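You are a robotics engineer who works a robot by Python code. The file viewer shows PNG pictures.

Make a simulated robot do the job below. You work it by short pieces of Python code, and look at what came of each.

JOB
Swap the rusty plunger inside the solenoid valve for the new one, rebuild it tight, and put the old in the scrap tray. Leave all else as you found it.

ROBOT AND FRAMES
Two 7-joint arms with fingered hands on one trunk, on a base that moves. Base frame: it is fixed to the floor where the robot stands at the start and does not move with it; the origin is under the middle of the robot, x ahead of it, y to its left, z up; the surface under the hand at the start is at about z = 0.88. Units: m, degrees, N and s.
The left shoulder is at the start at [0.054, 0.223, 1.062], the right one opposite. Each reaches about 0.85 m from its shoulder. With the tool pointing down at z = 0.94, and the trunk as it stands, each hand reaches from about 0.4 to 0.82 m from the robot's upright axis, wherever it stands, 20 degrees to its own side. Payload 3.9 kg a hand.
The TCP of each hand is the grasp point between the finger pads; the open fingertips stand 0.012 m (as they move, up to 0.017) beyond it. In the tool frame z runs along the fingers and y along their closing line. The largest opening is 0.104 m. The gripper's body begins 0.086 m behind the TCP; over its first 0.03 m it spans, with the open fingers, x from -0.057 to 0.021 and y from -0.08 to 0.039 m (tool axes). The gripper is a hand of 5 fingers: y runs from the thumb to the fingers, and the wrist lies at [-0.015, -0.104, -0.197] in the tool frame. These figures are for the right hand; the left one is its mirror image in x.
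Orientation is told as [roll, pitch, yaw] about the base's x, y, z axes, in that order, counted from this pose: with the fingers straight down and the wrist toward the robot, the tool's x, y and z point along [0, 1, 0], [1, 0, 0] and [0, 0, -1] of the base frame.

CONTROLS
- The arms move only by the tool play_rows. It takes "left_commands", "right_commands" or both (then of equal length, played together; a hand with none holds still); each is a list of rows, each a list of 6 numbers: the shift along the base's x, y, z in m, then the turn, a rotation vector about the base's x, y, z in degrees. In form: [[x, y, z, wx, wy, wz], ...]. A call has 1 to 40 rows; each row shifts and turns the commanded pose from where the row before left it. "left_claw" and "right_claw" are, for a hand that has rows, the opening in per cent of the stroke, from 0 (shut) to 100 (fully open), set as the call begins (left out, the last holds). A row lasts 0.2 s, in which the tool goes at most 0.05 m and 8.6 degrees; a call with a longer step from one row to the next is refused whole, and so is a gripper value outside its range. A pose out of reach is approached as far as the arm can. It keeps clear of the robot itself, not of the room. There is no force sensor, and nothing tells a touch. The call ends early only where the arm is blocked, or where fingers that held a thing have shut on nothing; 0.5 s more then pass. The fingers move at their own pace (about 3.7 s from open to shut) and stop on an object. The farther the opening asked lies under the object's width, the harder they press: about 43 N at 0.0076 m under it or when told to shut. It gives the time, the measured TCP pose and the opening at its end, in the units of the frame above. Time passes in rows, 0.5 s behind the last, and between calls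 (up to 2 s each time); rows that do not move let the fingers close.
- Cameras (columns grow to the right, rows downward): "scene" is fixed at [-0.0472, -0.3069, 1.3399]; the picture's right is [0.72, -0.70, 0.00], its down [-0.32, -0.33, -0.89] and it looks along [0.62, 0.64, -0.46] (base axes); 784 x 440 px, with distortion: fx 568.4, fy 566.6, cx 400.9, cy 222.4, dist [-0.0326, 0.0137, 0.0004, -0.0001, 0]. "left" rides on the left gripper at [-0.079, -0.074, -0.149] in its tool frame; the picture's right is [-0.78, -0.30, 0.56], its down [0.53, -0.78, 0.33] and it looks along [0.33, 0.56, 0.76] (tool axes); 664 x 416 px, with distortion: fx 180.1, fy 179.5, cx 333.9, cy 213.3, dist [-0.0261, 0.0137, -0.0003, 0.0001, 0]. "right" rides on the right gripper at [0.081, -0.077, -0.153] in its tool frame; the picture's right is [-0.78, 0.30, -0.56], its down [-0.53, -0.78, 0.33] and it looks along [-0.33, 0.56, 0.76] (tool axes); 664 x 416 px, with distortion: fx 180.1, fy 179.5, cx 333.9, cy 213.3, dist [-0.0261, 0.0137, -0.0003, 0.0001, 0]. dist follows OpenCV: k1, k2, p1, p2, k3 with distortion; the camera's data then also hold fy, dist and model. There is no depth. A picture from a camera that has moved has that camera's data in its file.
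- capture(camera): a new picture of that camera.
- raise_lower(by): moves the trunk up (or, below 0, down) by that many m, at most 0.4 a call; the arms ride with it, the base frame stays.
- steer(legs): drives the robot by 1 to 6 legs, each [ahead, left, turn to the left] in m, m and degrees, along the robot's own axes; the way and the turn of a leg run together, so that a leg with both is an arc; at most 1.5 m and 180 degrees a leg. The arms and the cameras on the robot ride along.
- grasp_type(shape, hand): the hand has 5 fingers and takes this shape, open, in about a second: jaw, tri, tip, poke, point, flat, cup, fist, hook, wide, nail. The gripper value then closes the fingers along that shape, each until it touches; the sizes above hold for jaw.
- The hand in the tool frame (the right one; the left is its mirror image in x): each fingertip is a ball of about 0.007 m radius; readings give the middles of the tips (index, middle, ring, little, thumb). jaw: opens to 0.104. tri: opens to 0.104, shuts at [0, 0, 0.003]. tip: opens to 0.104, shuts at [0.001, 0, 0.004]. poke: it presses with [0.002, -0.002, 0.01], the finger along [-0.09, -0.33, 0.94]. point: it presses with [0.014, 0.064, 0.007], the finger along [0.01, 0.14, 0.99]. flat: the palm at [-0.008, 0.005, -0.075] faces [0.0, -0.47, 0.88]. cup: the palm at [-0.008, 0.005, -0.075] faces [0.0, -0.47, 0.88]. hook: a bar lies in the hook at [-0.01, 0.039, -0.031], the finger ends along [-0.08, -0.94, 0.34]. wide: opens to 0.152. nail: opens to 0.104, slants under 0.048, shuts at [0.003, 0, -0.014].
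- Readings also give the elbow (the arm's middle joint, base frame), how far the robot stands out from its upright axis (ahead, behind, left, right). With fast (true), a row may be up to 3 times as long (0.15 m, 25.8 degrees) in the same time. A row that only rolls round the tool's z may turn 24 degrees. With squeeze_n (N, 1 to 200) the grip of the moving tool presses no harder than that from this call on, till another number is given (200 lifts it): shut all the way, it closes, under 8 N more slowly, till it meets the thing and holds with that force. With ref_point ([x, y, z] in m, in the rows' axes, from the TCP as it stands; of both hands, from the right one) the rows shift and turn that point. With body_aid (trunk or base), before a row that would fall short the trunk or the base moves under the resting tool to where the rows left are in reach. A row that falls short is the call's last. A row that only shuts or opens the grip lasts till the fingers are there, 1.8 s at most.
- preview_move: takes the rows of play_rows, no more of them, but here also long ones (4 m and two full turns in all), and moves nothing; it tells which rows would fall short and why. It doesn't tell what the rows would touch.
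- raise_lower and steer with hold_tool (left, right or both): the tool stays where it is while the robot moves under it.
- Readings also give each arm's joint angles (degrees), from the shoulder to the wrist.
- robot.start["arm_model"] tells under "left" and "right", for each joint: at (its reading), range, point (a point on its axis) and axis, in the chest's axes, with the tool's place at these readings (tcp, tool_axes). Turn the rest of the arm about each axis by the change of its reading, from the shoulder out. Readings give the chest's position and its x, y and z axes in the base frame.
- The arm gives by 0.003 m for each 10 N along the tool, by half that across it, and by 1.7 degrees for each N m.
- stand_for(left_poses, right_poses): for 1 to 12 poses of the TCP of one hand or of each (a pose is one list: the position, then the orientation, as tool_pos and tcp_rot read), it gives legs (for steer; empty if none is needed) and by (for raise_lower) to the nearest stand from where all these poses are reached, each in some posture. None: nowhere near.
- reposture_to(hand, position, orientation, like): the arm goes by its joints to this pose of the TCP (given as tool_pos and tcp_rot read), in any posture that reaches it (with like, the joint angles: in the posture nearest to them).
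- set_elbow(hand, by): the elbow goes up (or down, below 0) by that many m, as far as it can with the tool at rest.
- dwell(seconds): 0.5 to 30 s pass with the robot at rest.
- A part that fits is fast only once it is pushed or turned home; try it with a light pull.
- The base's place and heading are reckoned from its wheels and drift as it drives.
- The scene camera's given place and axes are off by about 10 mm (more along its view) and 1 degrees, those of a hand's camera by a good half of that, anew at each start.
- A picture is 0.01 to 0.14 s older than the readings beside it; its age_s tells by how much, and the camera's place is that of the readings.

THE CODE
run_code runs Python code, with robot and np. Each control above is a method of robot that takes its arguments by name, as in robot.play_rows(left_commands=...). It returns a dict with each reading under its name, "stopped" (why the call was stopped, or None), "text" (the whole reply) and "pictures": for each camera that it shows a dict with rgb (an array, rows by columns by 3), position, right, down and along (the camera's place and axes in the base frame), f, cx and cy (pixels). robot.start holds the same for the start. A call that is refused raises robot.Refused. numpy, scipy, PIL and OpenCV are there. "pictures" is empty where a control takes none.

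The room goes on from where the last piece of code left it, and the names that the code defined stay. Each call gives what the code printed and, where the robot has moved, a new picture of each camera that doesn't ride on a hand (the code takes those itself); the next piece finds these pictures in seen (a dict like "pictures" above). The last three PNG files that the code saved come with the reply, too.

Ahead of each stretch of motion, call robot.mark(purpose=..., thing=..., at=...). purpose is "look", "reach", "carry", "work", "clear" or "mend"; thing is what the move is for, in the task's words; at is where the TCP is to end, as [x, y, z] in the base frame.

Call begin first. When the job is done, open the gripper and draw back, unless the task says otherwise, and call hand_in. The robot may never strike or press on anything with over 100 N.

Request:
begin()

```text
The code runs in /workdir/runs/start0.
t: 0.0
left_tool_pos: [0.3536, 0.426, 1.1012]
left_tcp_rot: [0.0, 0.1, 0.0]
left_opening: 0.1036
left_shape: jaw
left_fingertips: [[-0.0065, 0.0585, 0.0025], [0.0108, 0.0596, 0.0036], [0.028, 0.06, 0.0003], [0.0421, 0.0572, -0.0198], [0.0001, -0.0595, 0.0019]]
left_joint angles: [21.9, 92.0, 36.6, 114.3, 96.9, -100.8, 25.9]
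left_elbow: [0.0644, 0.5497, 1.0885]
right_tool_pos: [0.4359, 0.0229, 1.0798]
right_tcp_rot: [-0.1, 0.1, 0.1]
right_opening: 0.1038
right_shape: jaw
right_fingertips: [[0.0063, 0.0576, 0.0036], [-0.0108, 0.0591, 0.0047], [-0.0277, 0.0588, 0.0002], [-0.043, 0.0576, -0.0195], [-0.0002, -0.0599, 0.0018]]
right_joint angles: [113.1, 10.9, -63.7, 104.1, 71.8, -115.2, 83.9]
right_elbow: [0.3655, -0.2662, 1.15]
trunk travel left (down, up): [-0.185, 0.206]
robot x, y, heading: [0.0008, 0.0003, 0.1]
stands out: [0.512, 0.421, 0.617, 0.33]
chest position: [0.0154, 0.0016, 1.0666]
chest axes: [[0.9882, -0.0003, -0.153], [0.0, 1.0, -0.0021], [0.153, 0.002, 0.9882]]
at 0 s; pictures: scene
```

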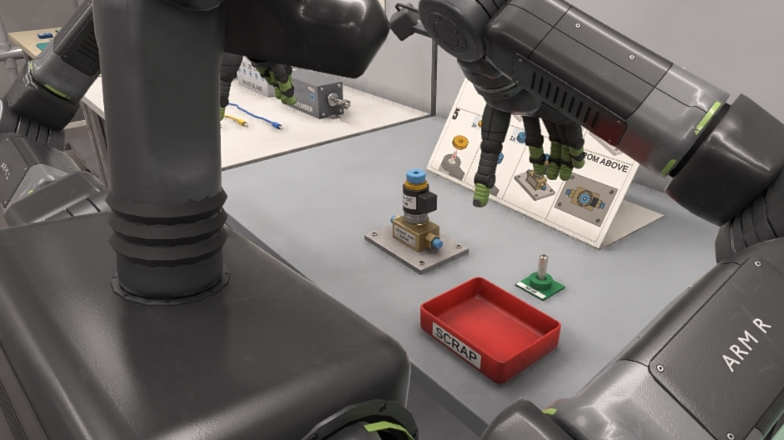

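```python
from PIL import Image
import cv2
def save(p,name,sc=2,box=None):
    im=Image.fromarray(p['rgb'])
    if box: im=im.crop(box)
    im=im.resize((int(im.width*sc),int(im.height*sc)),Image.LANCZOS); im.save(name)
P={}
for c in ['scene','left','right']:
    r=robot.capture(camera=c); P[c]=r['pictures'][c]; save(P[c],c+'.png')
    print({k:v for k,v in P[c].items() if k!='rgb'})
print(robot.start['arm_model'])
print(robot.start.keys())
```

```text
{'position': array([-0.0472, -0.3069,  1.3399]), 'right': array([ 0.7187, -0.6953,  0.    ]), 'down': array([-0.3193, -0.3301, -0.8883]), 'along': array([ 0.6177,  0.6384, -0.4593]), 'f': 568.4, 'cx': 400.9, 'cy': 222.4, 'fy': 566.6, 'dist': array([-0.0326,  0.0137,  0.0004, -0.0001,  0.    ]), 'model': 'radial', 'age_s': 0.018}
{'position': array([0.2798, 0.3483, 1.2509]), 'right': array([-0.2961, -0.7776, -0.5546]), 'down': array([-0.7776,  0.5334, -0.3329]), 'along': array([ 0.5548,  0.3328, -0.7626]), 'f': 180.1, 'cx': 333.9, 'cy': 213.3, 'fy': 179.5, 'dist': array([-0.0261,  0.0137, -0.0003,  0.0001,  0.    ]), 'model': 'radial', 'age_s': 0.014}
{'position': array([0.3583, 0.1058, 1.2318]), 'right': array([ 0.2972, -0.7756,  0.557 ]), 'down': array([-0.7767, -0.5356, -0.3313]), 'along': array([ 0.5552, -0.3342, -0.7616]), 'f': 180.1, 'cx': 333.9, 'cy': 213.3, 'fy': 179.5, 'dist': array([-0.0261,  0.0137, -0.0003,  0.0001,  0.    ]), 'model': 'radial', 'age_s': 0.037}
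{'left': {'at': [21.86, 92.0, 36.57, 114.25, 96.92, -100.8, 25.87], 'range': [[-66.0, 170.0], [-23.0, 147.0], [-147.0, 147.0], [2.0, 144.0], [-164.0, 164.0], [-115.0, 115.0], [-172.0, 172.0]], 'point': [[0.0389, 0.1513, 0.0008], [0.0388, 0.2209, 0.001], [0.0375, 0.3191, 0.0043], [0.0449, 0.5478, 0.0293], [0.0956, 0.5241, 0.1107], [0.1948, 0.4355, 0.2676], [0.2342, 0.4357, 0.2292]], 'axis': [[0.0003, -1.0, -0.002], [0.9277, -0.0005, 0.3732], [0.0134, -0.9993, -0.0344], [0.8524, 0.0294, -0.5221], [-0.4821, 0.4309, -0.7628], [-0.3038, -0.8989, -0.3158], [-0.7169, -0.0026, 0.6972]], 'slides': [False, False, False, False, False, False, False], 'tcp': [0.3282, 0.4212, 0.0886], 'tool_axes': [[-0.0005, 1.0, 0.0033], [0.9882, 0.0, 0.1529], [0.1529, 0.0033, -0.9882]]}, 'right': {'at': [113.11, 10.93, -63.67, 104.13, 71.81, -115.16, 83.92], 'range': [[-66.0, 170.0], [-23.0, 147.0], [-147.0, 147.0], [2.0, 144.0], [-164.0, 164.0], [-115.0, 115.0], [-172.0, 172.0]], 'point': [[0.039, -0.1557, 0.0002], [0.039, -0.2252, 0.0], [0.1277, -0.2439, 0.038], [0.3344, -0.27, 0.136], [0.3287, -0.1824, 0.1814], [0.2797, 0.0025, 0.257], [0.3191, 0.0026, 0.2187]], 'axis': [[0.0003, -1.0, -0.002], [0.3934, 0.002, -0.9194], [0.9027, -0.1901, 0.3859], [-0.4298, -0.4373, 0.79], [-0.2384, 0.8988, 0.3678], [0.6932, -0.1077, 0.7126], [0.717, 0.0024, -0.6971]], 'slides': [False, False, False, False, False, False, False], 'tcp': [0.4131, 0.0181, 0.0781], 'tool_axes': [[-0.0004, 1.0, 0.0031], [0.9882, -0.0001, 0.1531], [0.1531, 0.0031, -0.9882]]}}
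dict_keys(['stopped', 'text', 't', 'left_tool_pos', 'left_tcp_rot', 'left_opening', 'left_shape', 'left_fingertips', 'left_joint angles', 'left_elbow', 'right_tool_pos', 'right_tcp_rot', 'right_opening', 'right_shape', 'right_fingertips', 'right_joint angles', 'right_elbow', 'trunk travel left (down, up)', 'robot x, y, heading', 'stands out', 'chest position', 'chest axes', 'pictures', 'arm_model'])
at 0 s; pictures: scene.png, left.png, right.png
```

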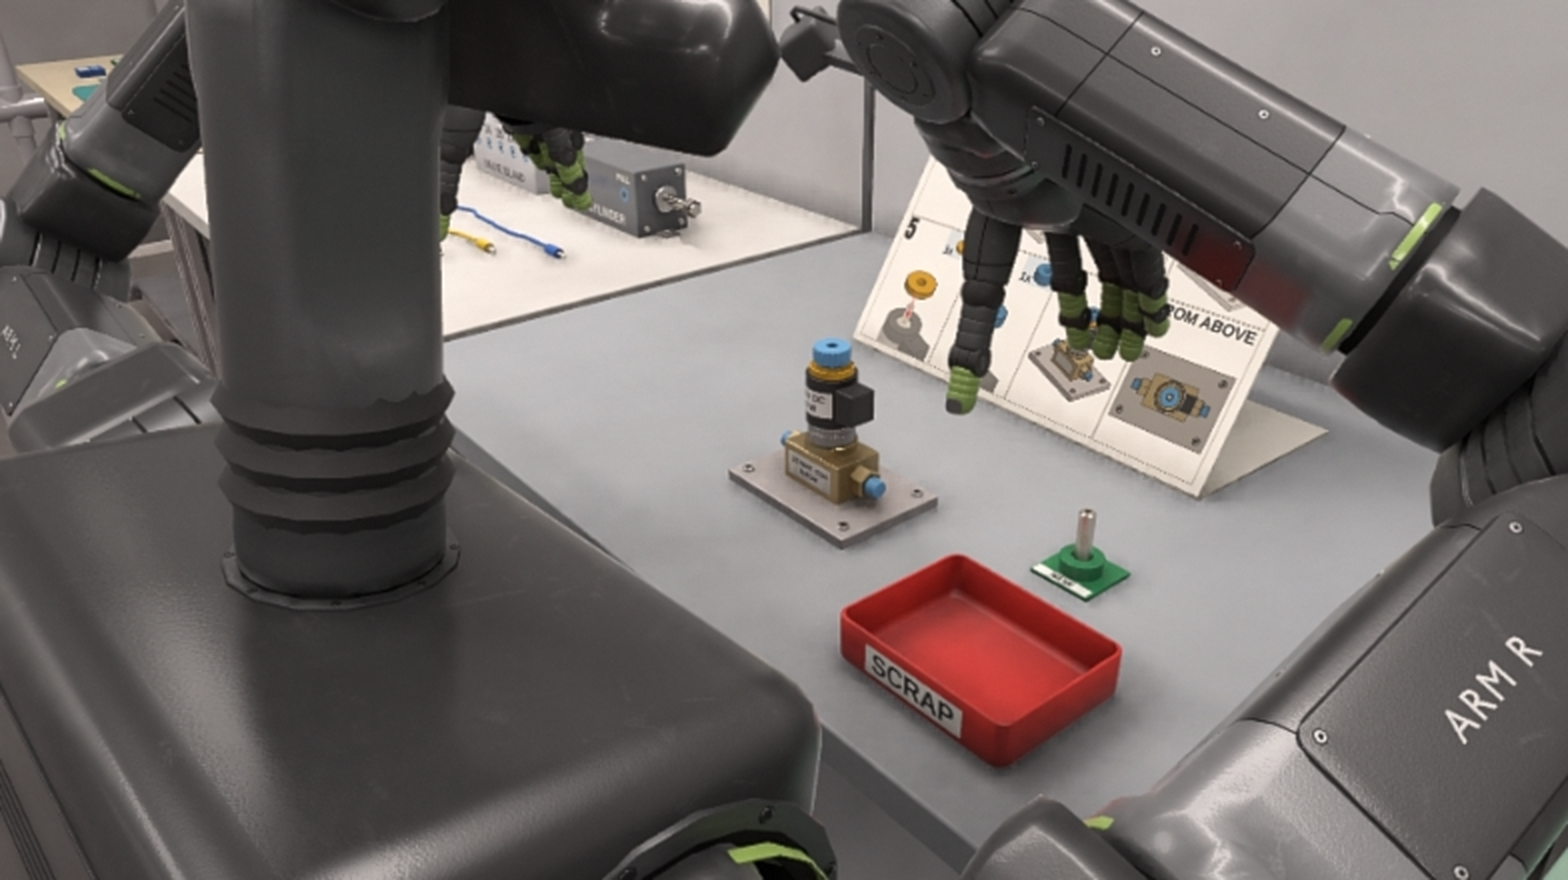

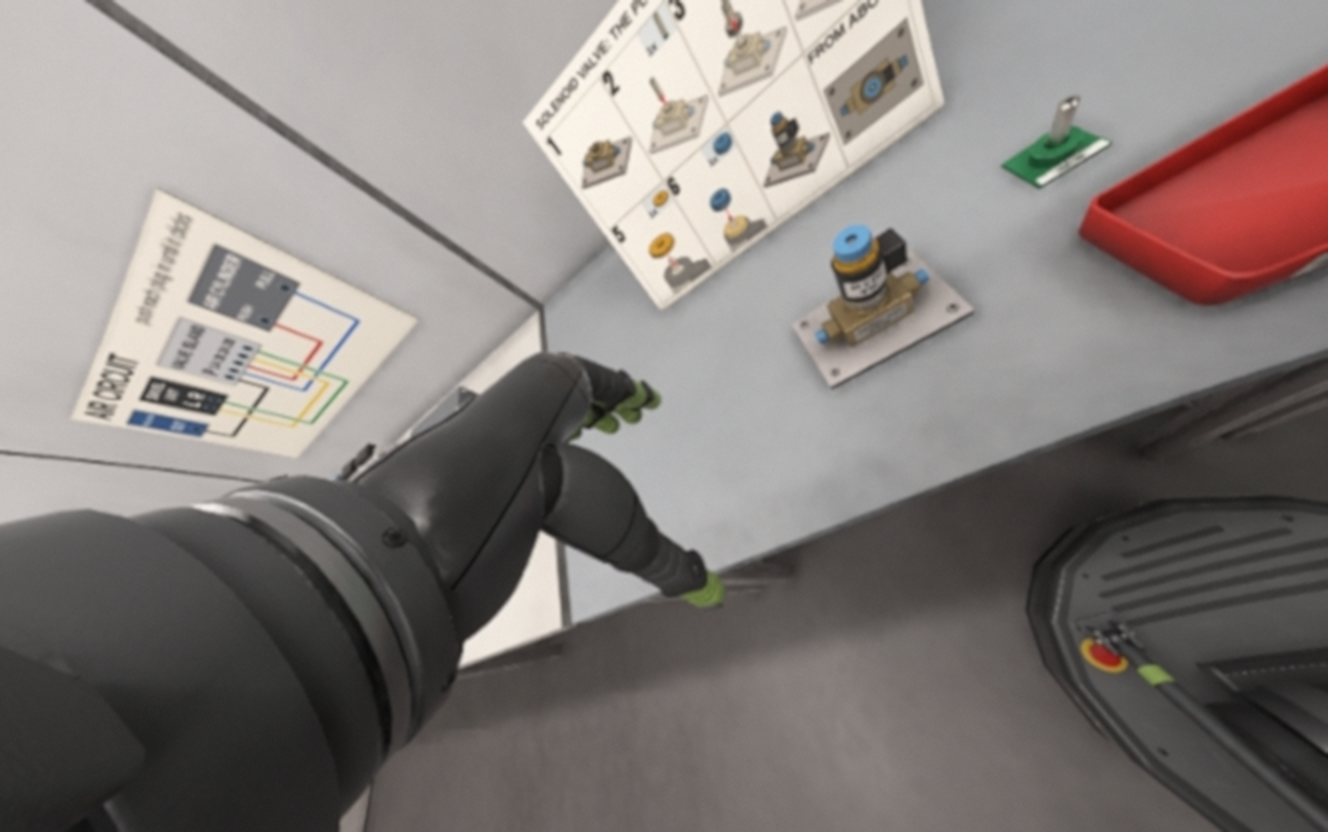

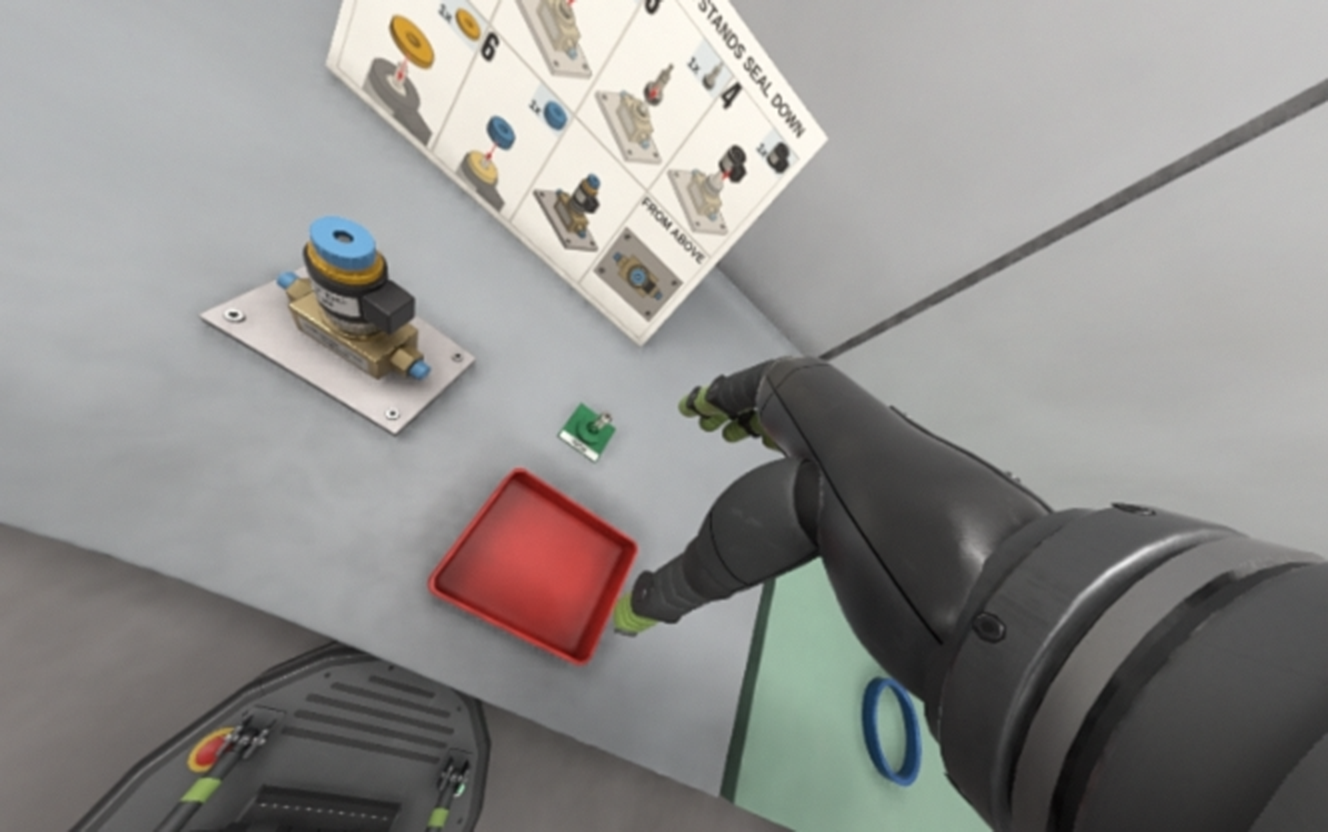

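```python
save(P['scene'],'a.png',8,(350,155,480,285))
save(P['right'],'b.png',5,(150,0,430,185))
save(P['left'],'c.png',6,(250,0,490,200))
```

```text
at 0 s; pictures: a.png, b.png, c.png
```

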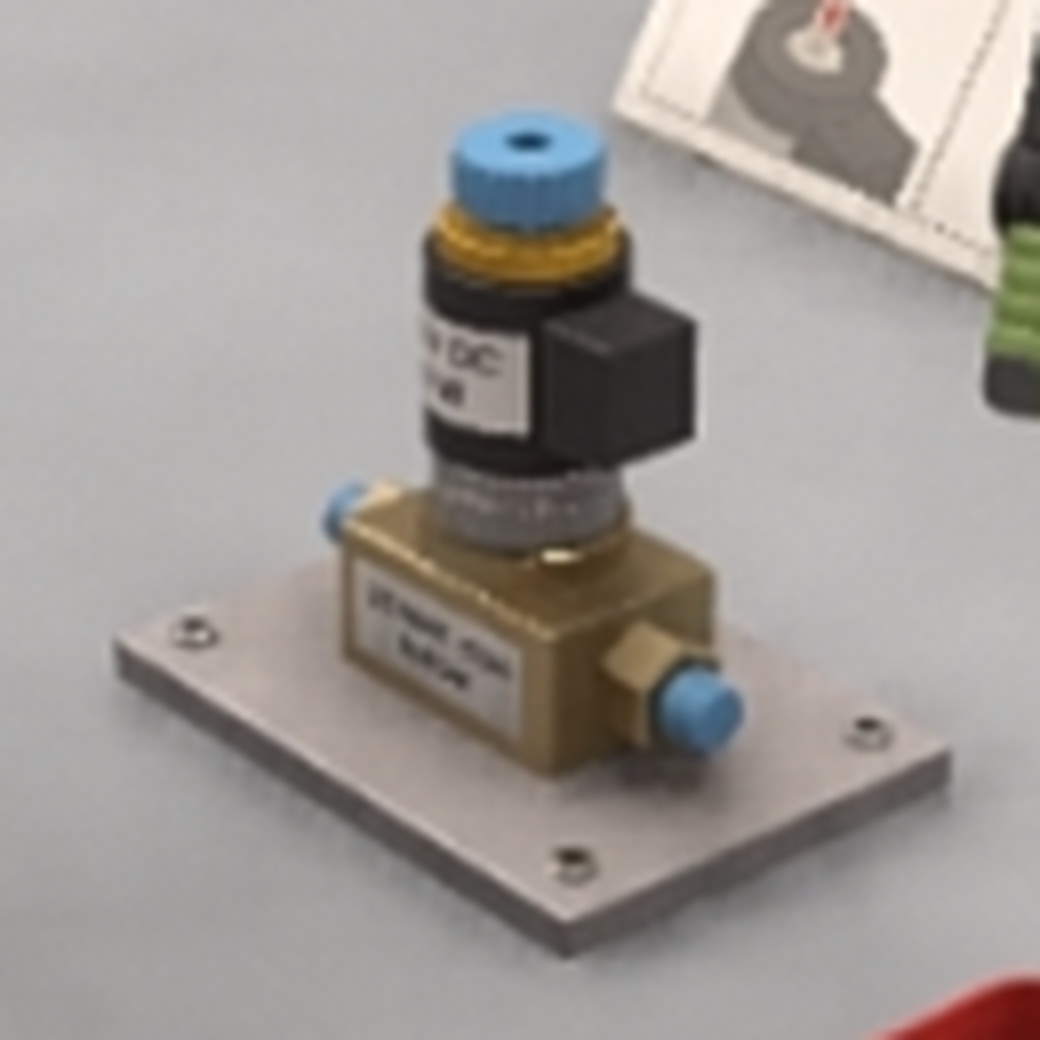

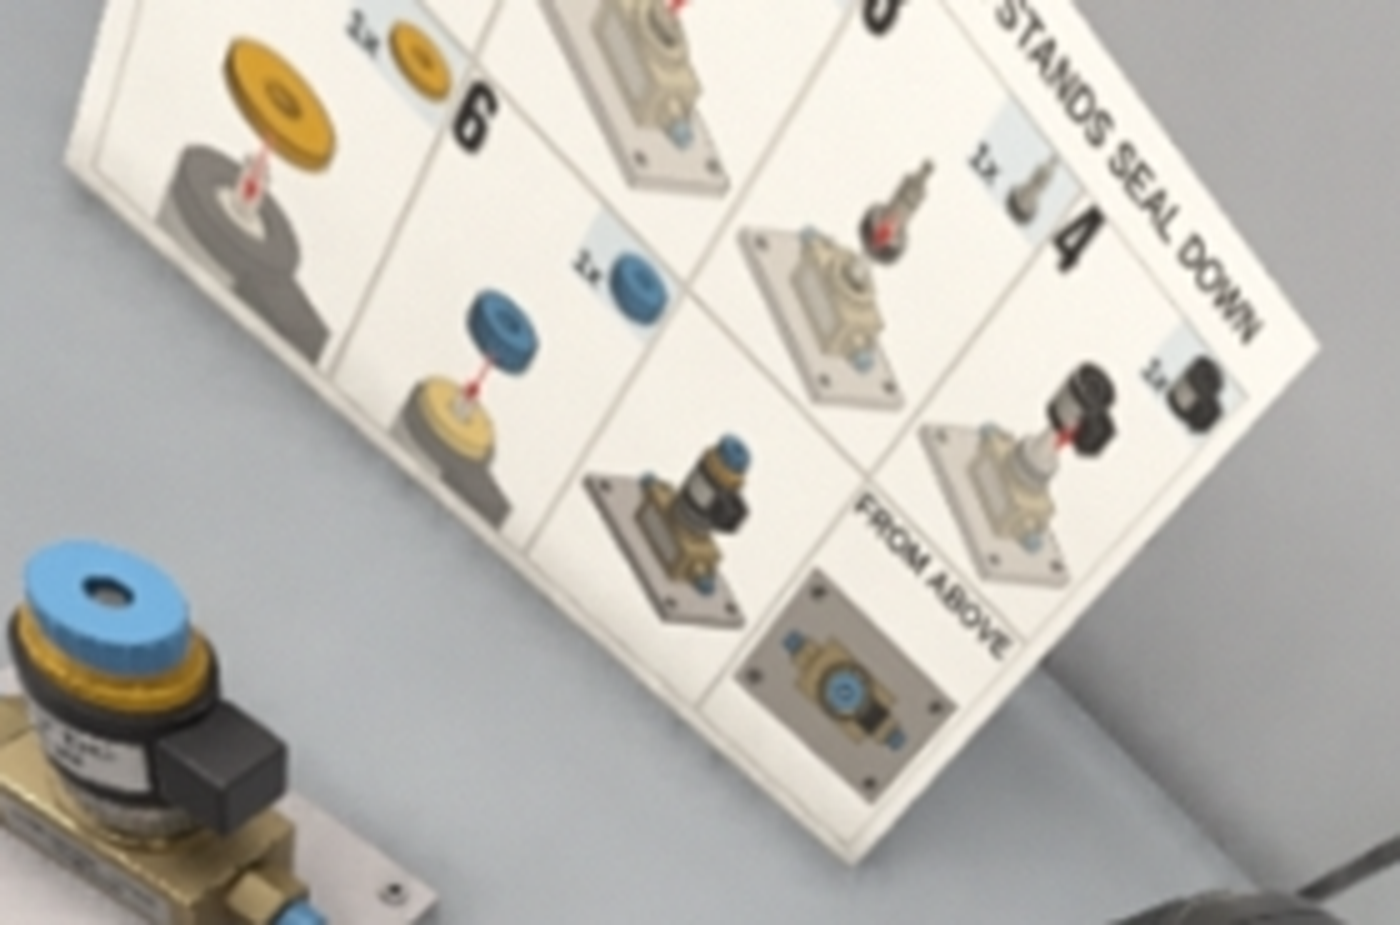

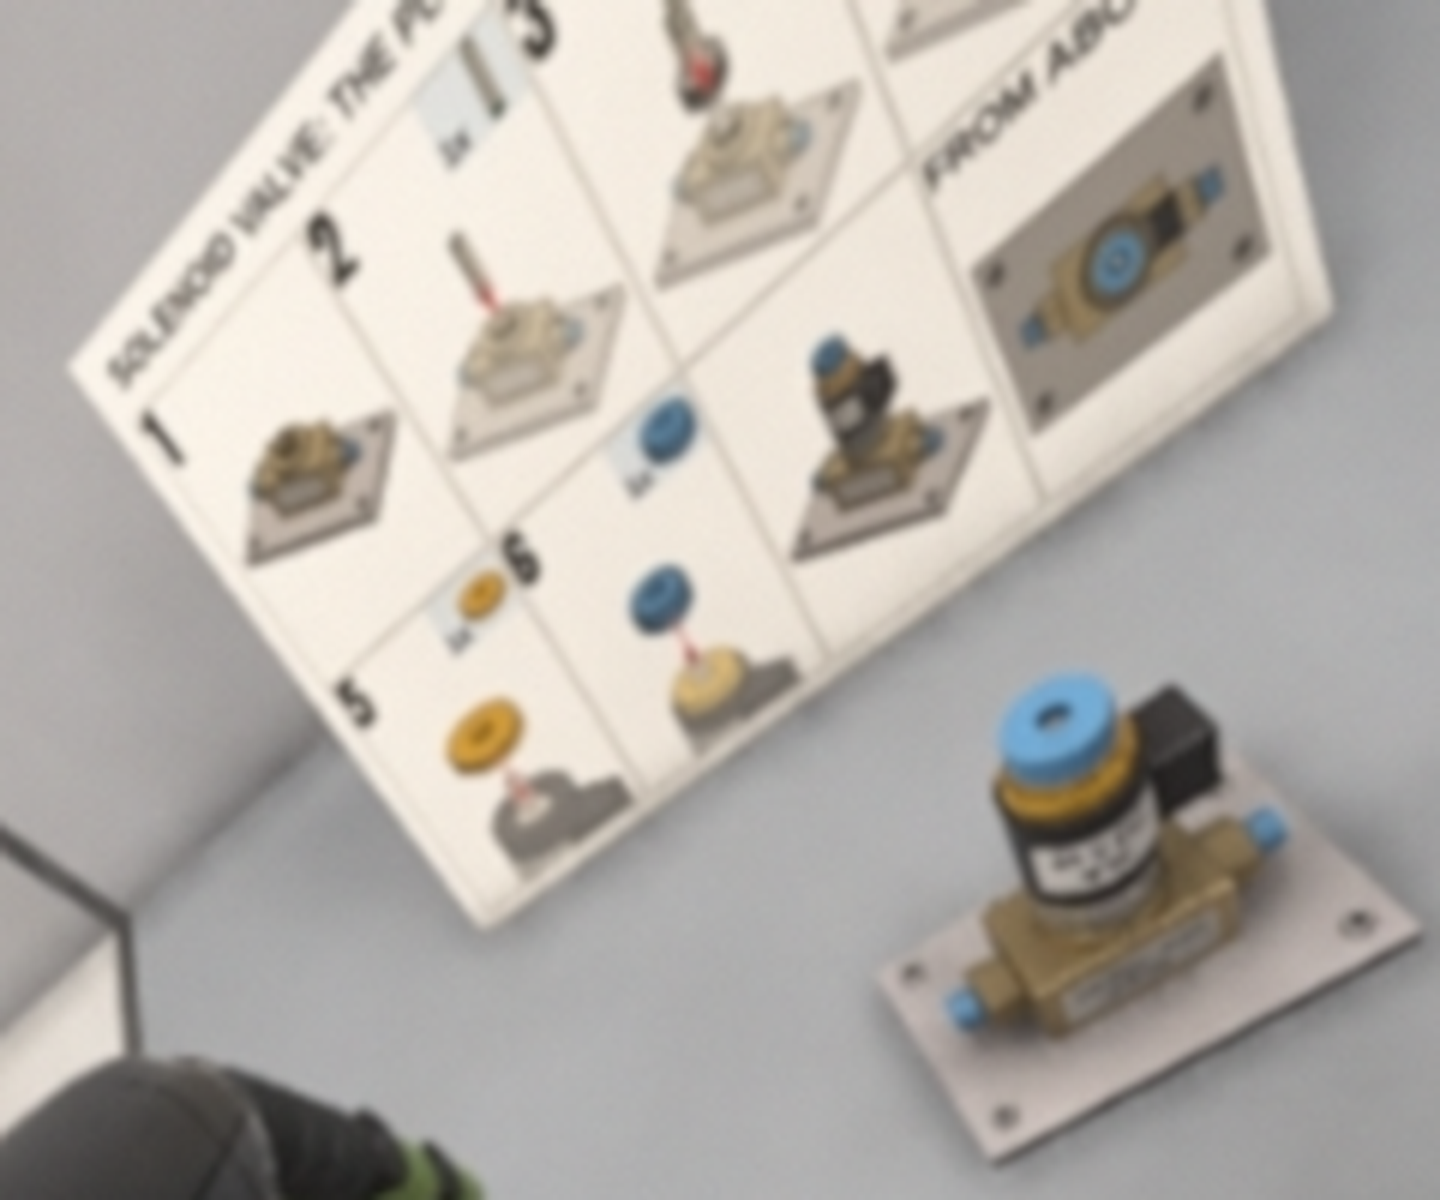

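```python
from scipy.spatial.transform import Rotation as Rot
from PIL import ImageDraw
def cap(c,n=4):
    acc=None
    for i in range(n):
        r=robot.capture(camera=c); p=r['pictures'][c]
        acc=p['rgb'].astype(float) if acc is None else acc+p['rgb']
    p=dict(p); p['rgb']=np.clip(acc/n+0.5,0,255).astype(np.uint8); p['cam']=c
    p['read']={k:v for k,v in r.items() if k not in('pictures','text')}
    return p
def crop(p,box,sc,grid=10,marks=None):
    im=Image.fromarray(p['rgb']).crop(box); im=im.resize((im.width*sc,im.height*sc),Image.BICUBIC)
    d=ImageDraw.Draw(im)
    if grid:
        for x in range((box[0]//grid+1)*grid,box[2],grid):
            X=(x-box[0]+.5)*sc; d.line([(X,0),(X,8)],fill=(255,0,0)); d.text((X+2,8),str(x),fill=(255,0,0))
            for y in range((box[1]//grid+1)*grid,box[3],grid):
                Y=(y-box[1]+.5)*sc; d.ellipse([X-1,Y-1,X+1,Y+1],fill=(255,0,255))
        for y in range((box[1]//grid+1)*grid,box[3],grid):
            Y=(y-box[1]+.5)*sc; d.line([(0,Y),(8,Y)],fill=(255,0,0)); d.text((10,Y-5),str(y),fill=(255,0,0))
    if marks is not None:
        for m in marks:
            m=np.atleast_2d(m); q=[((u-box[0]+.5)*sc,(v-box[1]+.5)*sc) for u,v in m]
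            if len(q)==1: d.ellipse([q[0][0]-2,q[0][1]-2,q[0][0]+2,q[0][1]+2],outline=(0,255,0))
            else: d.line(q,fill=(0,255,0),width=1)
    return im
P0={c:cap(c,8) for c in ['scene','left','right']}
print(P0['left']['read'].keys())
crop(P0['scene'],(355,160,575,310),7).save('a.png')
crop(P0['right'],(90,95,320,240),7).save('b.png')
crop(P0['left'],(385,35,565,200),7).save('c.png')
```

```text
dict_keys(['stopped', 'taken'])
at 0 s; pictures: a.png, b.png, c.png
```

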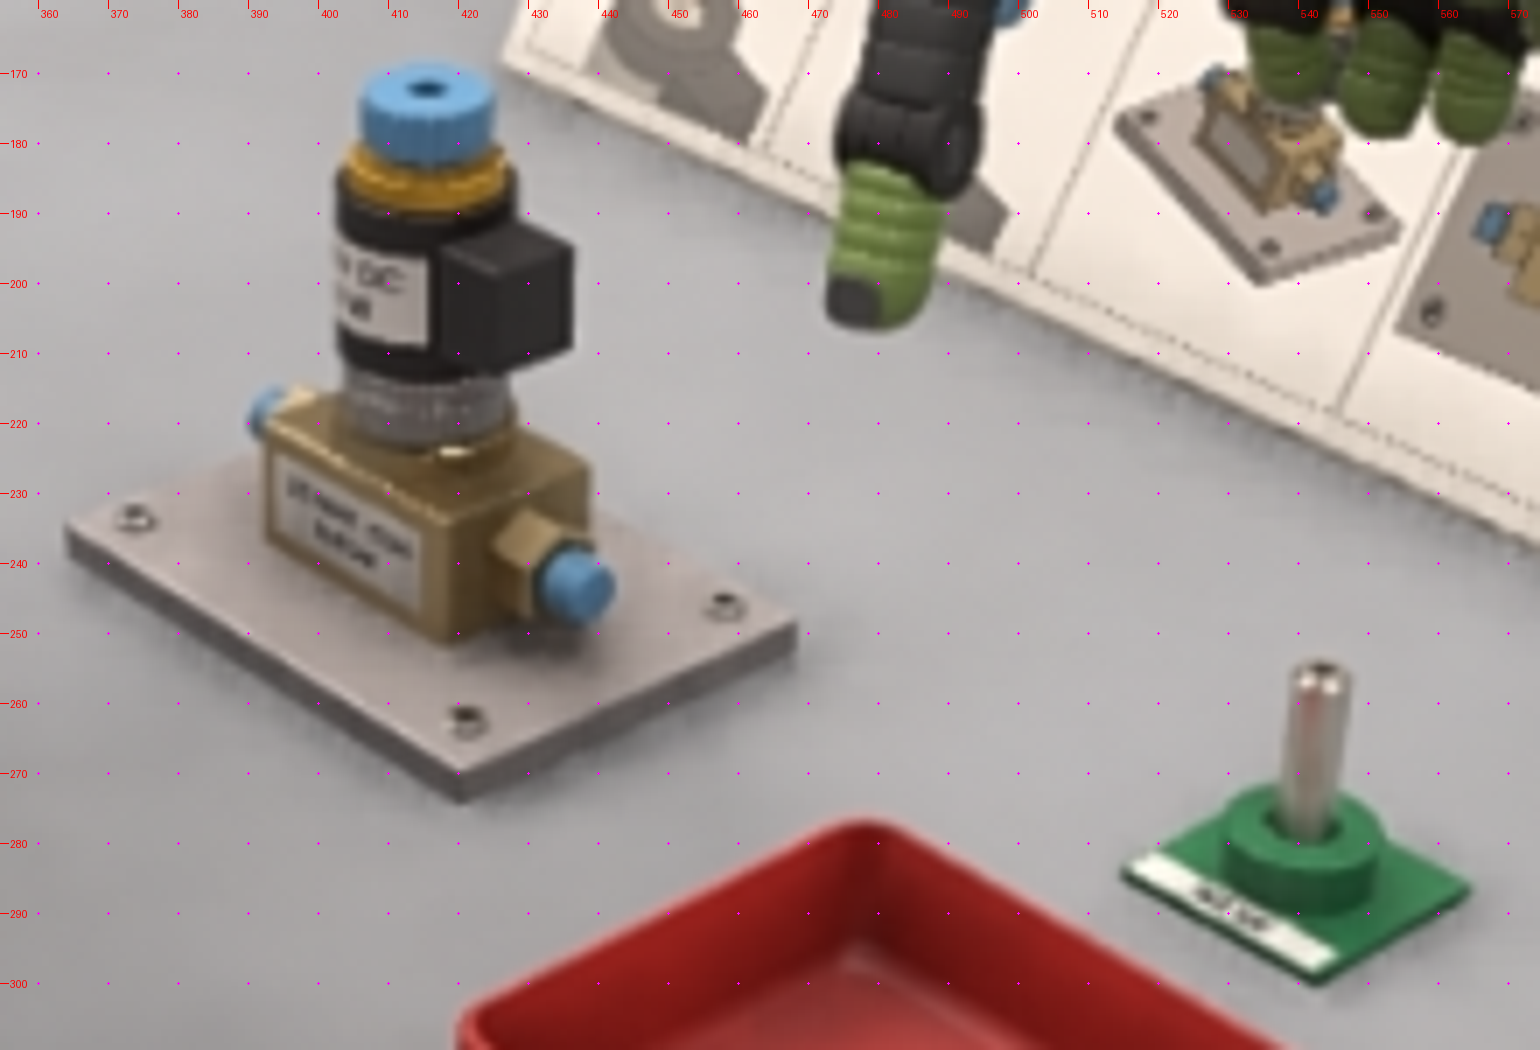

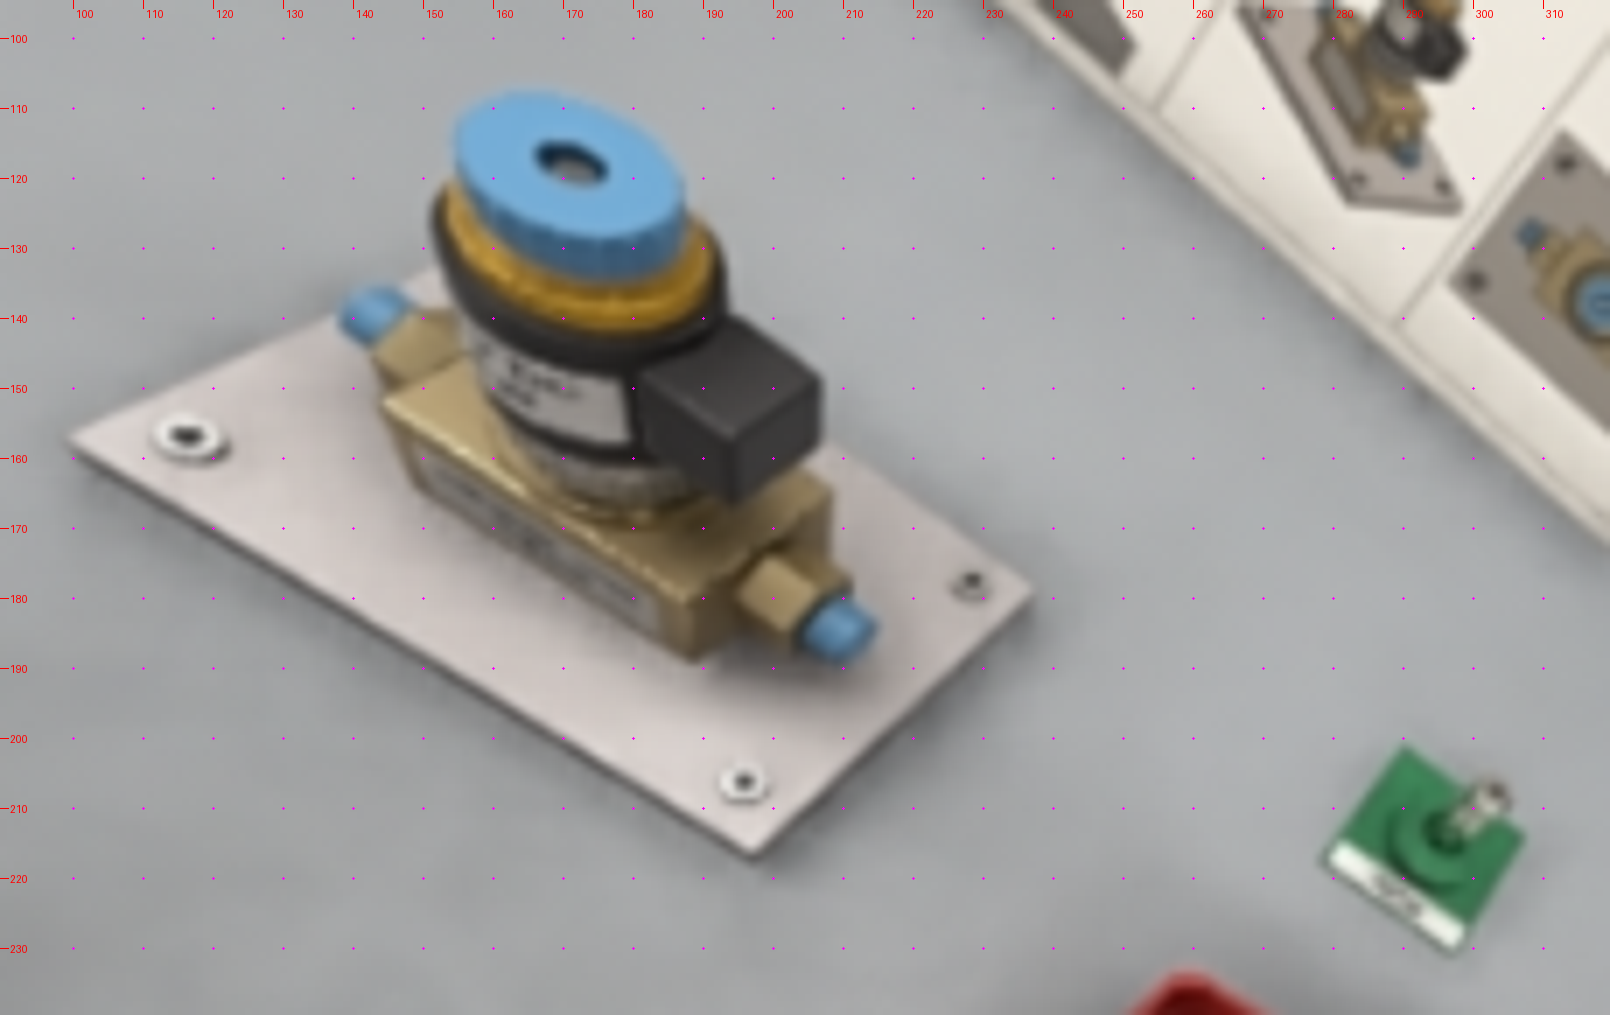

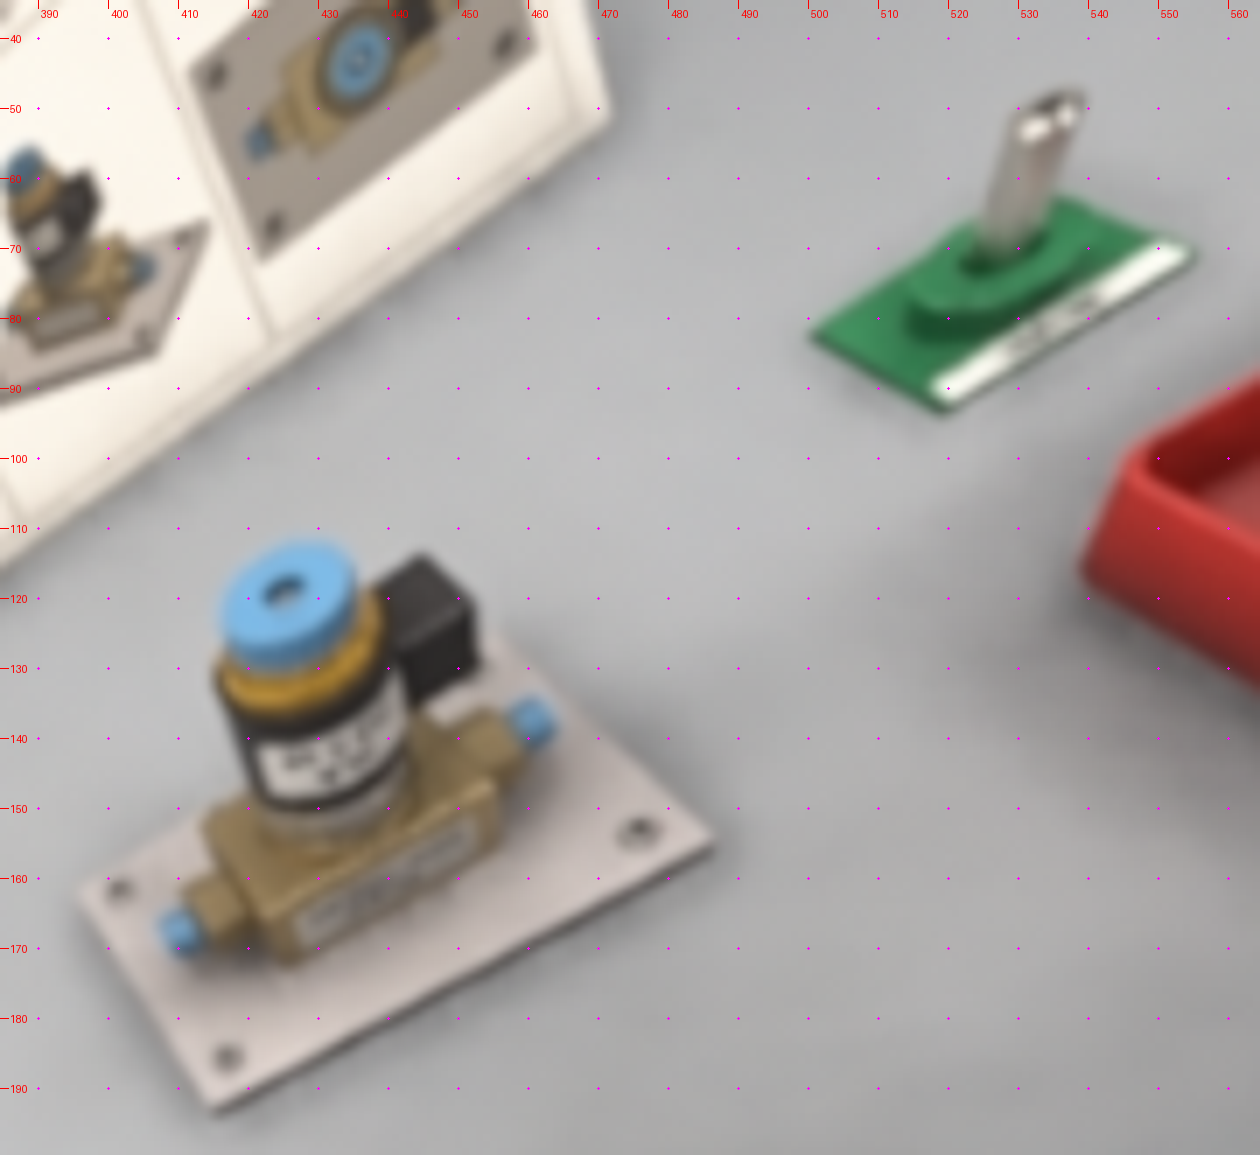

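```python
from scipy.optimize import least_squares
def camRT(p):
    R=np.array([p['right'],p['down'],p['along']]).T
    U,_,V=np.linalg.svd(R); return U@V,np.array(p['position'])
CORR={c:np.zeros(6) for c in ['scene','left','right']}
def camc(p,corr=None):
    R,t=camRT(p); d=(corr or CORR)[p['cam']]
    return R@Rot.from_rotvec(d[3:]).as_matrix(), t+R@d[:3]
def proj(p,X,corr=None):
    R,t=camc(p,corr); X=np.atleast_2d(X); Y=(X-t)@R
    x=Y[:,0]/Y[:,2]; y=Y[:,1]/Y[:,2]; k1,k2,p1,p2,k3=p['dist']; r2=x*x+y*y
    f=1+k1*r2+k2*r2*r2
    xd=x*f+2*p1*x*y+p2*(r2+2*x*x); yd=y*f+p1*(r2+2*y*y)+2*p2*x*y
    return np.c_[p['f']*xd+p['cx'],p['fy']*yd+p['cy']]
def ray(p,uv,corr=None):
    K=np.array([[p['f'],0,p['cx']],[0,p['fy'],p['cy']],[0,0,1]])
    q=cv2.undistortPointsIter(np.array([[uv]],float),K,np.array(p['dist']),None,None,(3,100,1e-9))[0,0]
    R,t=camc(p,corr); d=R@np.array([q[0],q[1],1]); return t,d/np.linalg.norm(d)
def onz(p,uv,z):
    t,d=ray(p,uv); return t+d*(z-t[2])/d[2]
def tri(obs):
    A=np.zeros((3,3));b=np.zeros(3)
    for p,uv in obs:
        t,d=ray(p,uv);M=np.eye(3)-np.outer(d,d);A+=M;b+=M@t
    return np.linalg.solve(A,b)
OBS=[]
def addobs(p,o,sc,d,w=1):
    for k,(X,Y) in d.items(): OBS.append((p,k,np.array([X/sc-.5+o[0],Y/sc-.5+o[1]]),w))
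addobs(P0['scene'],(355,160),7,dict(nut=(427,89),A=(136,516),B=(466,718),C=(724,603),cA=(64,524),cB=(461,770),cC=(797,622),pl=(1322,672),g1=(1120,868),g2=(1317,979),g3=(1472,885),k1=(497,274),k2=(574,245),b1=(447,520),b2=(266,424)))
addobs(P0['right'],(90,95),7,dict(nut=(571,164),A=(188,436),B=(744,781),C=(972,581),cA=(66,437),cB=(752,853),cC=(1035,592),pl=(1491,797),g1=(1319,858),g2=(1458,955),g3=(1526,836),g4=(1405,744),k1=(735,432),k2=(821,380),b1=(690,598),b2=(383,402)))
addobs(P0['left'],(385,35),7,dict(nut=(284,592),A=(228,1057),B=(640,830),cA=(213,1108),cB=(716,840),pl=(1050,107),g1=(945,411),g2=(1198,252),g3=(1065,198),g4=(808,333),k1=(474,600),k2=(424,552),b1=(490,785),b2=(272,922)))
try:
    ray(P0['scene'],(1,1))
except Exception as e:
    print(e)
    def ray(p,uv,corr=None):
        xd=(uv[0]-p['cx'])/p['f']; yd=(uv[1]-p['cy'])/p['fy']; x,y=xd,yd; k1,k2,p1,p2,k3=p['dist']
        for i in range(100):
            r2=x*x+y*y; f=1+k1*r2+k2*r2*r2
            x=.5*x+.5*(xd-2*p1*x*y-p2*(r2+2*x*x))/f; y=.5*y+.5*(yd-p1*(r2+2*y*y)-2*p2*x*y)/f
        R,t=camc(p,corr); d=R@np.array([x,y,1]); return t,d/np.linalg.norm(d)
FIX=[]
def BA(verbose=True):
    global CORR,PTS
    names=[k for k in dict.fromkeys(o[1] for o in OBS) if sum(o[1]==k for o in OBS)>1]
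    X0=np.array([tri([(o[0],o[2]) for o in OBS if o[1]==k]) for k in names])
    cs=['scene','left','right']; ob=[o for o in OBS if o[1] in names]
    def res(v):
        corr={c:v[6*i:6*i+6] for i,c in enumerate(cs)}; X=v[18:].reshape(-1,3); r=[]
        for p,k,uv,w in ob: r+=list((proj(p,X[names.index(k)],corr)[0]-uv)*w/0.4)
        for p,Xf,uv,w in FIX: r+=list((proj(p,Xf,corr)[0]-uv)*w/0.4)
        for c in cs:
            s=1 if c=='scene' else .6
            r+=list(corr[c][:3]/(np.array([.006,.006,.01])*s))+list(corr[c][3:]/np.radians(.6*s))
        return np.array(r)
    s=least_squares(res,np.r_[np.concatenate([CORR[c] for c in cs]),X0.ravel()],x_scale=.001)
    CORR={c:s.x[6*i:6*i+6] for i,c in enumerate(cs)}; PTS=dict(zip(names,s.x[18:].reshape(-1,3)))
    sd=np.sqrt(np.diag(np.linalg.inv(s.jac.T@s.jac)))
    if verbose:
        for i,c in enumerate(cs): print(c,np.round(CORR[c][:3]*1000,1),np.round(np.degrees(CORR[c][3:]),2))
        for i,k in enumerate(names): print(k,np.round(PTS[k],4),np.round(sd[18+3*i:21+3*i]*1000,1))
        r=s.fun[:2*len(ob)].reshape(-1,2)*.4; print('rms',np.sqrt((r**2).mean()))
        for o,e in zip(ob,r):
            if np.abs(e).max()>.8: print('big',o[0]['cam'],o[1],e.round(1))
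np.set_printoptions(suppress=True,precision=4,linewidth=150)
BA()
```

```text
scene [1.3 4.7 6.4] [-0.7  -0.32  0.25]
left [ 1.4  2.4 -9.9] [ 0.05 -0.14  0.24]
right [ 0.5 -4.   3.3] [-0.09  0.36 -0.04]
nut [0.5109 0.2436 1.0017] [4.6 2.9 5.3]
A [0.4773 0.3039 0.8874] [4.6 3.4 6.8]
B [0.4679 0.1881 0.888 ] [4.4 3.  6.5]
C [0.5435 0.1818 0.8876] [5.3 3.2 6.8]
cA [0.4667 0.3157 0.8844] [4.5 3.4 6.8]
cB [0.4552 0.1775 0.8852] [4.2 3.  6.5]
cC [0.5531 0.1691 0.8841] [5.4 3.2 6.9]
pl [0.5527 0.0384 0.9285] [5.2 3.7 6. ]
g1 [0.5307 0.0651 0.88  ] [5.  3.5 6.6]
g2 [0.5269 0.0153 0.8802] [5.  3.9 6.6]
g3 [0.5713 0.0105 0.8816] [5.5 4.  6.7]
k1 [0.4979 0.2091 0.9746] [4.5 2.9 5.5]
k2 [0.5186 0.2069 0.9747] [4.7 2.9 5.5]
b1 [0.4884 0.2138 0.9171] [4.5 3.  6.2]
b2 [0.4923 0.2754 0.9161] [4.7 3.2 6.4]
g4 [0.5812 0.0604 0.8797] [5.8 3.8 7. ]
rms 0.3719522296385701
big right g3 [-0.1  1.5]
big left g3 [-1.4 -1.7]
at 0 s; pictures: none, as the robot has not moved
```

```python
def circ(c,z,r,n=48):
    a=np.linspace(0,2*np.pi,n+1); return np.c_[c[0]+r*np.cos(a),c[1]+r*np.sin(a),np.full(n+1,z)]
def side(p,c,zr,w=.04,res=.0001,grid=True):
    # picture rectified on the upright plane through c that faces the camera
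    R,t=camc(p); d=np.array([c[0]-t[0],c[1]-t[1],0]); d/=np.linalg.norm(d); e=np.array([d[1],-d[0],0])
    s=np.arange(-w,w,res); z=np.arange(zr[1],zr[0],-res); S,Z=np.meshgrid(s,z)
    X=np.array([c[0],c[1],0])+S.reshape(-1,1)*e+Z.reshape(-1,1)*[0,0,1]
    uv=proj(p,X).astype(np.float32).reshape(*S.shape,2)
    im=Image.fromarray(cv2.remap(p['rgb'],uv[...,0],uv[...,1],cv2.INTER_CUBIC)); dr=ImageDraw.Draw(im)
    for zz in np.arange(np.ceil(zr[0]*200)/200,zr[1],.005):
        Y=(zr[1]-zz)/res; dr.text((0,Y-5),'%.3f'%zz,fill=(255,0,0))
        for ss in np.arange(-round(w*200),round(w*200)+1)*.005:
            Xx=(ss+w)/res; dr.ellipse([Xx-1,Y-1,Xx+1,Y+1],fill=(0,255,0) if abs(ss)<1e-6 else (255,0,255))
    return im
def top(p,c,z,w=.04,res=.0001,circles=()):
    # rectified on level plane z ; up = +x, left = +y
    s=np.arange(w,-w,-res); Yy,Xx=np.meshgrid(s,s)
    X=np.c_[c[0]+Xx.ravel(),c[1]+Yy.ravel(),np.full(Xx.size,z)]
    uv=proj(p,X).astype(np.float32).reshape(*Xx.shape,2)
    im=Image.fromarray(cv2.remap(p['rgb'],uv[...,0],uv[...,1],cv2.INTER_CUBIC)); dr=ImageDraw.Draw(im); m=w/res
    g=.005 if w<.1 else .05
    for a in np.arange(-round(w/g),round(w/g)+1)*g:
        for b in np.arange(-round(w/g),round(w/g)+1)*g:
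            dr.ellipse([m+a/res-1,m+b/res-1,m+a/res+1,m+b/res+1],fill=(0,255,0) if abs(a*b)<1e-9 else (255,0,255))
    for r in circles: dr.ellipse([m-r/res,m-r/res,m+r/res,m+r/res],outline=(0,255,0))
    return im
def hcat(ims,name):
    W=sum(i.width for i in ims);H=max(i.height for i in ims);o=Image.new('RGB',(W,H));x=0
    for i in ims:o.paste(i,(x,0));x+=i.width
    o.save(name)
V=np.array([.5109,.2436]); NP=np.array([.5530,.0382])
hcat([side(P0['scene'],V,(.90,1.02),.035),side(P0['scene'],NP,(.86,.95),.035)],'a.png')
hcat([top(P0[c],V,1.0017,.025,circles=(.016,)) for c in P0],'b.png')
hcat([top(P0[c],(.5,.2),.88,.35,.001) for c in ['left','right']],'c.png')
```

```text
at 0 s; pictures: a.png, b.png, c.png
```

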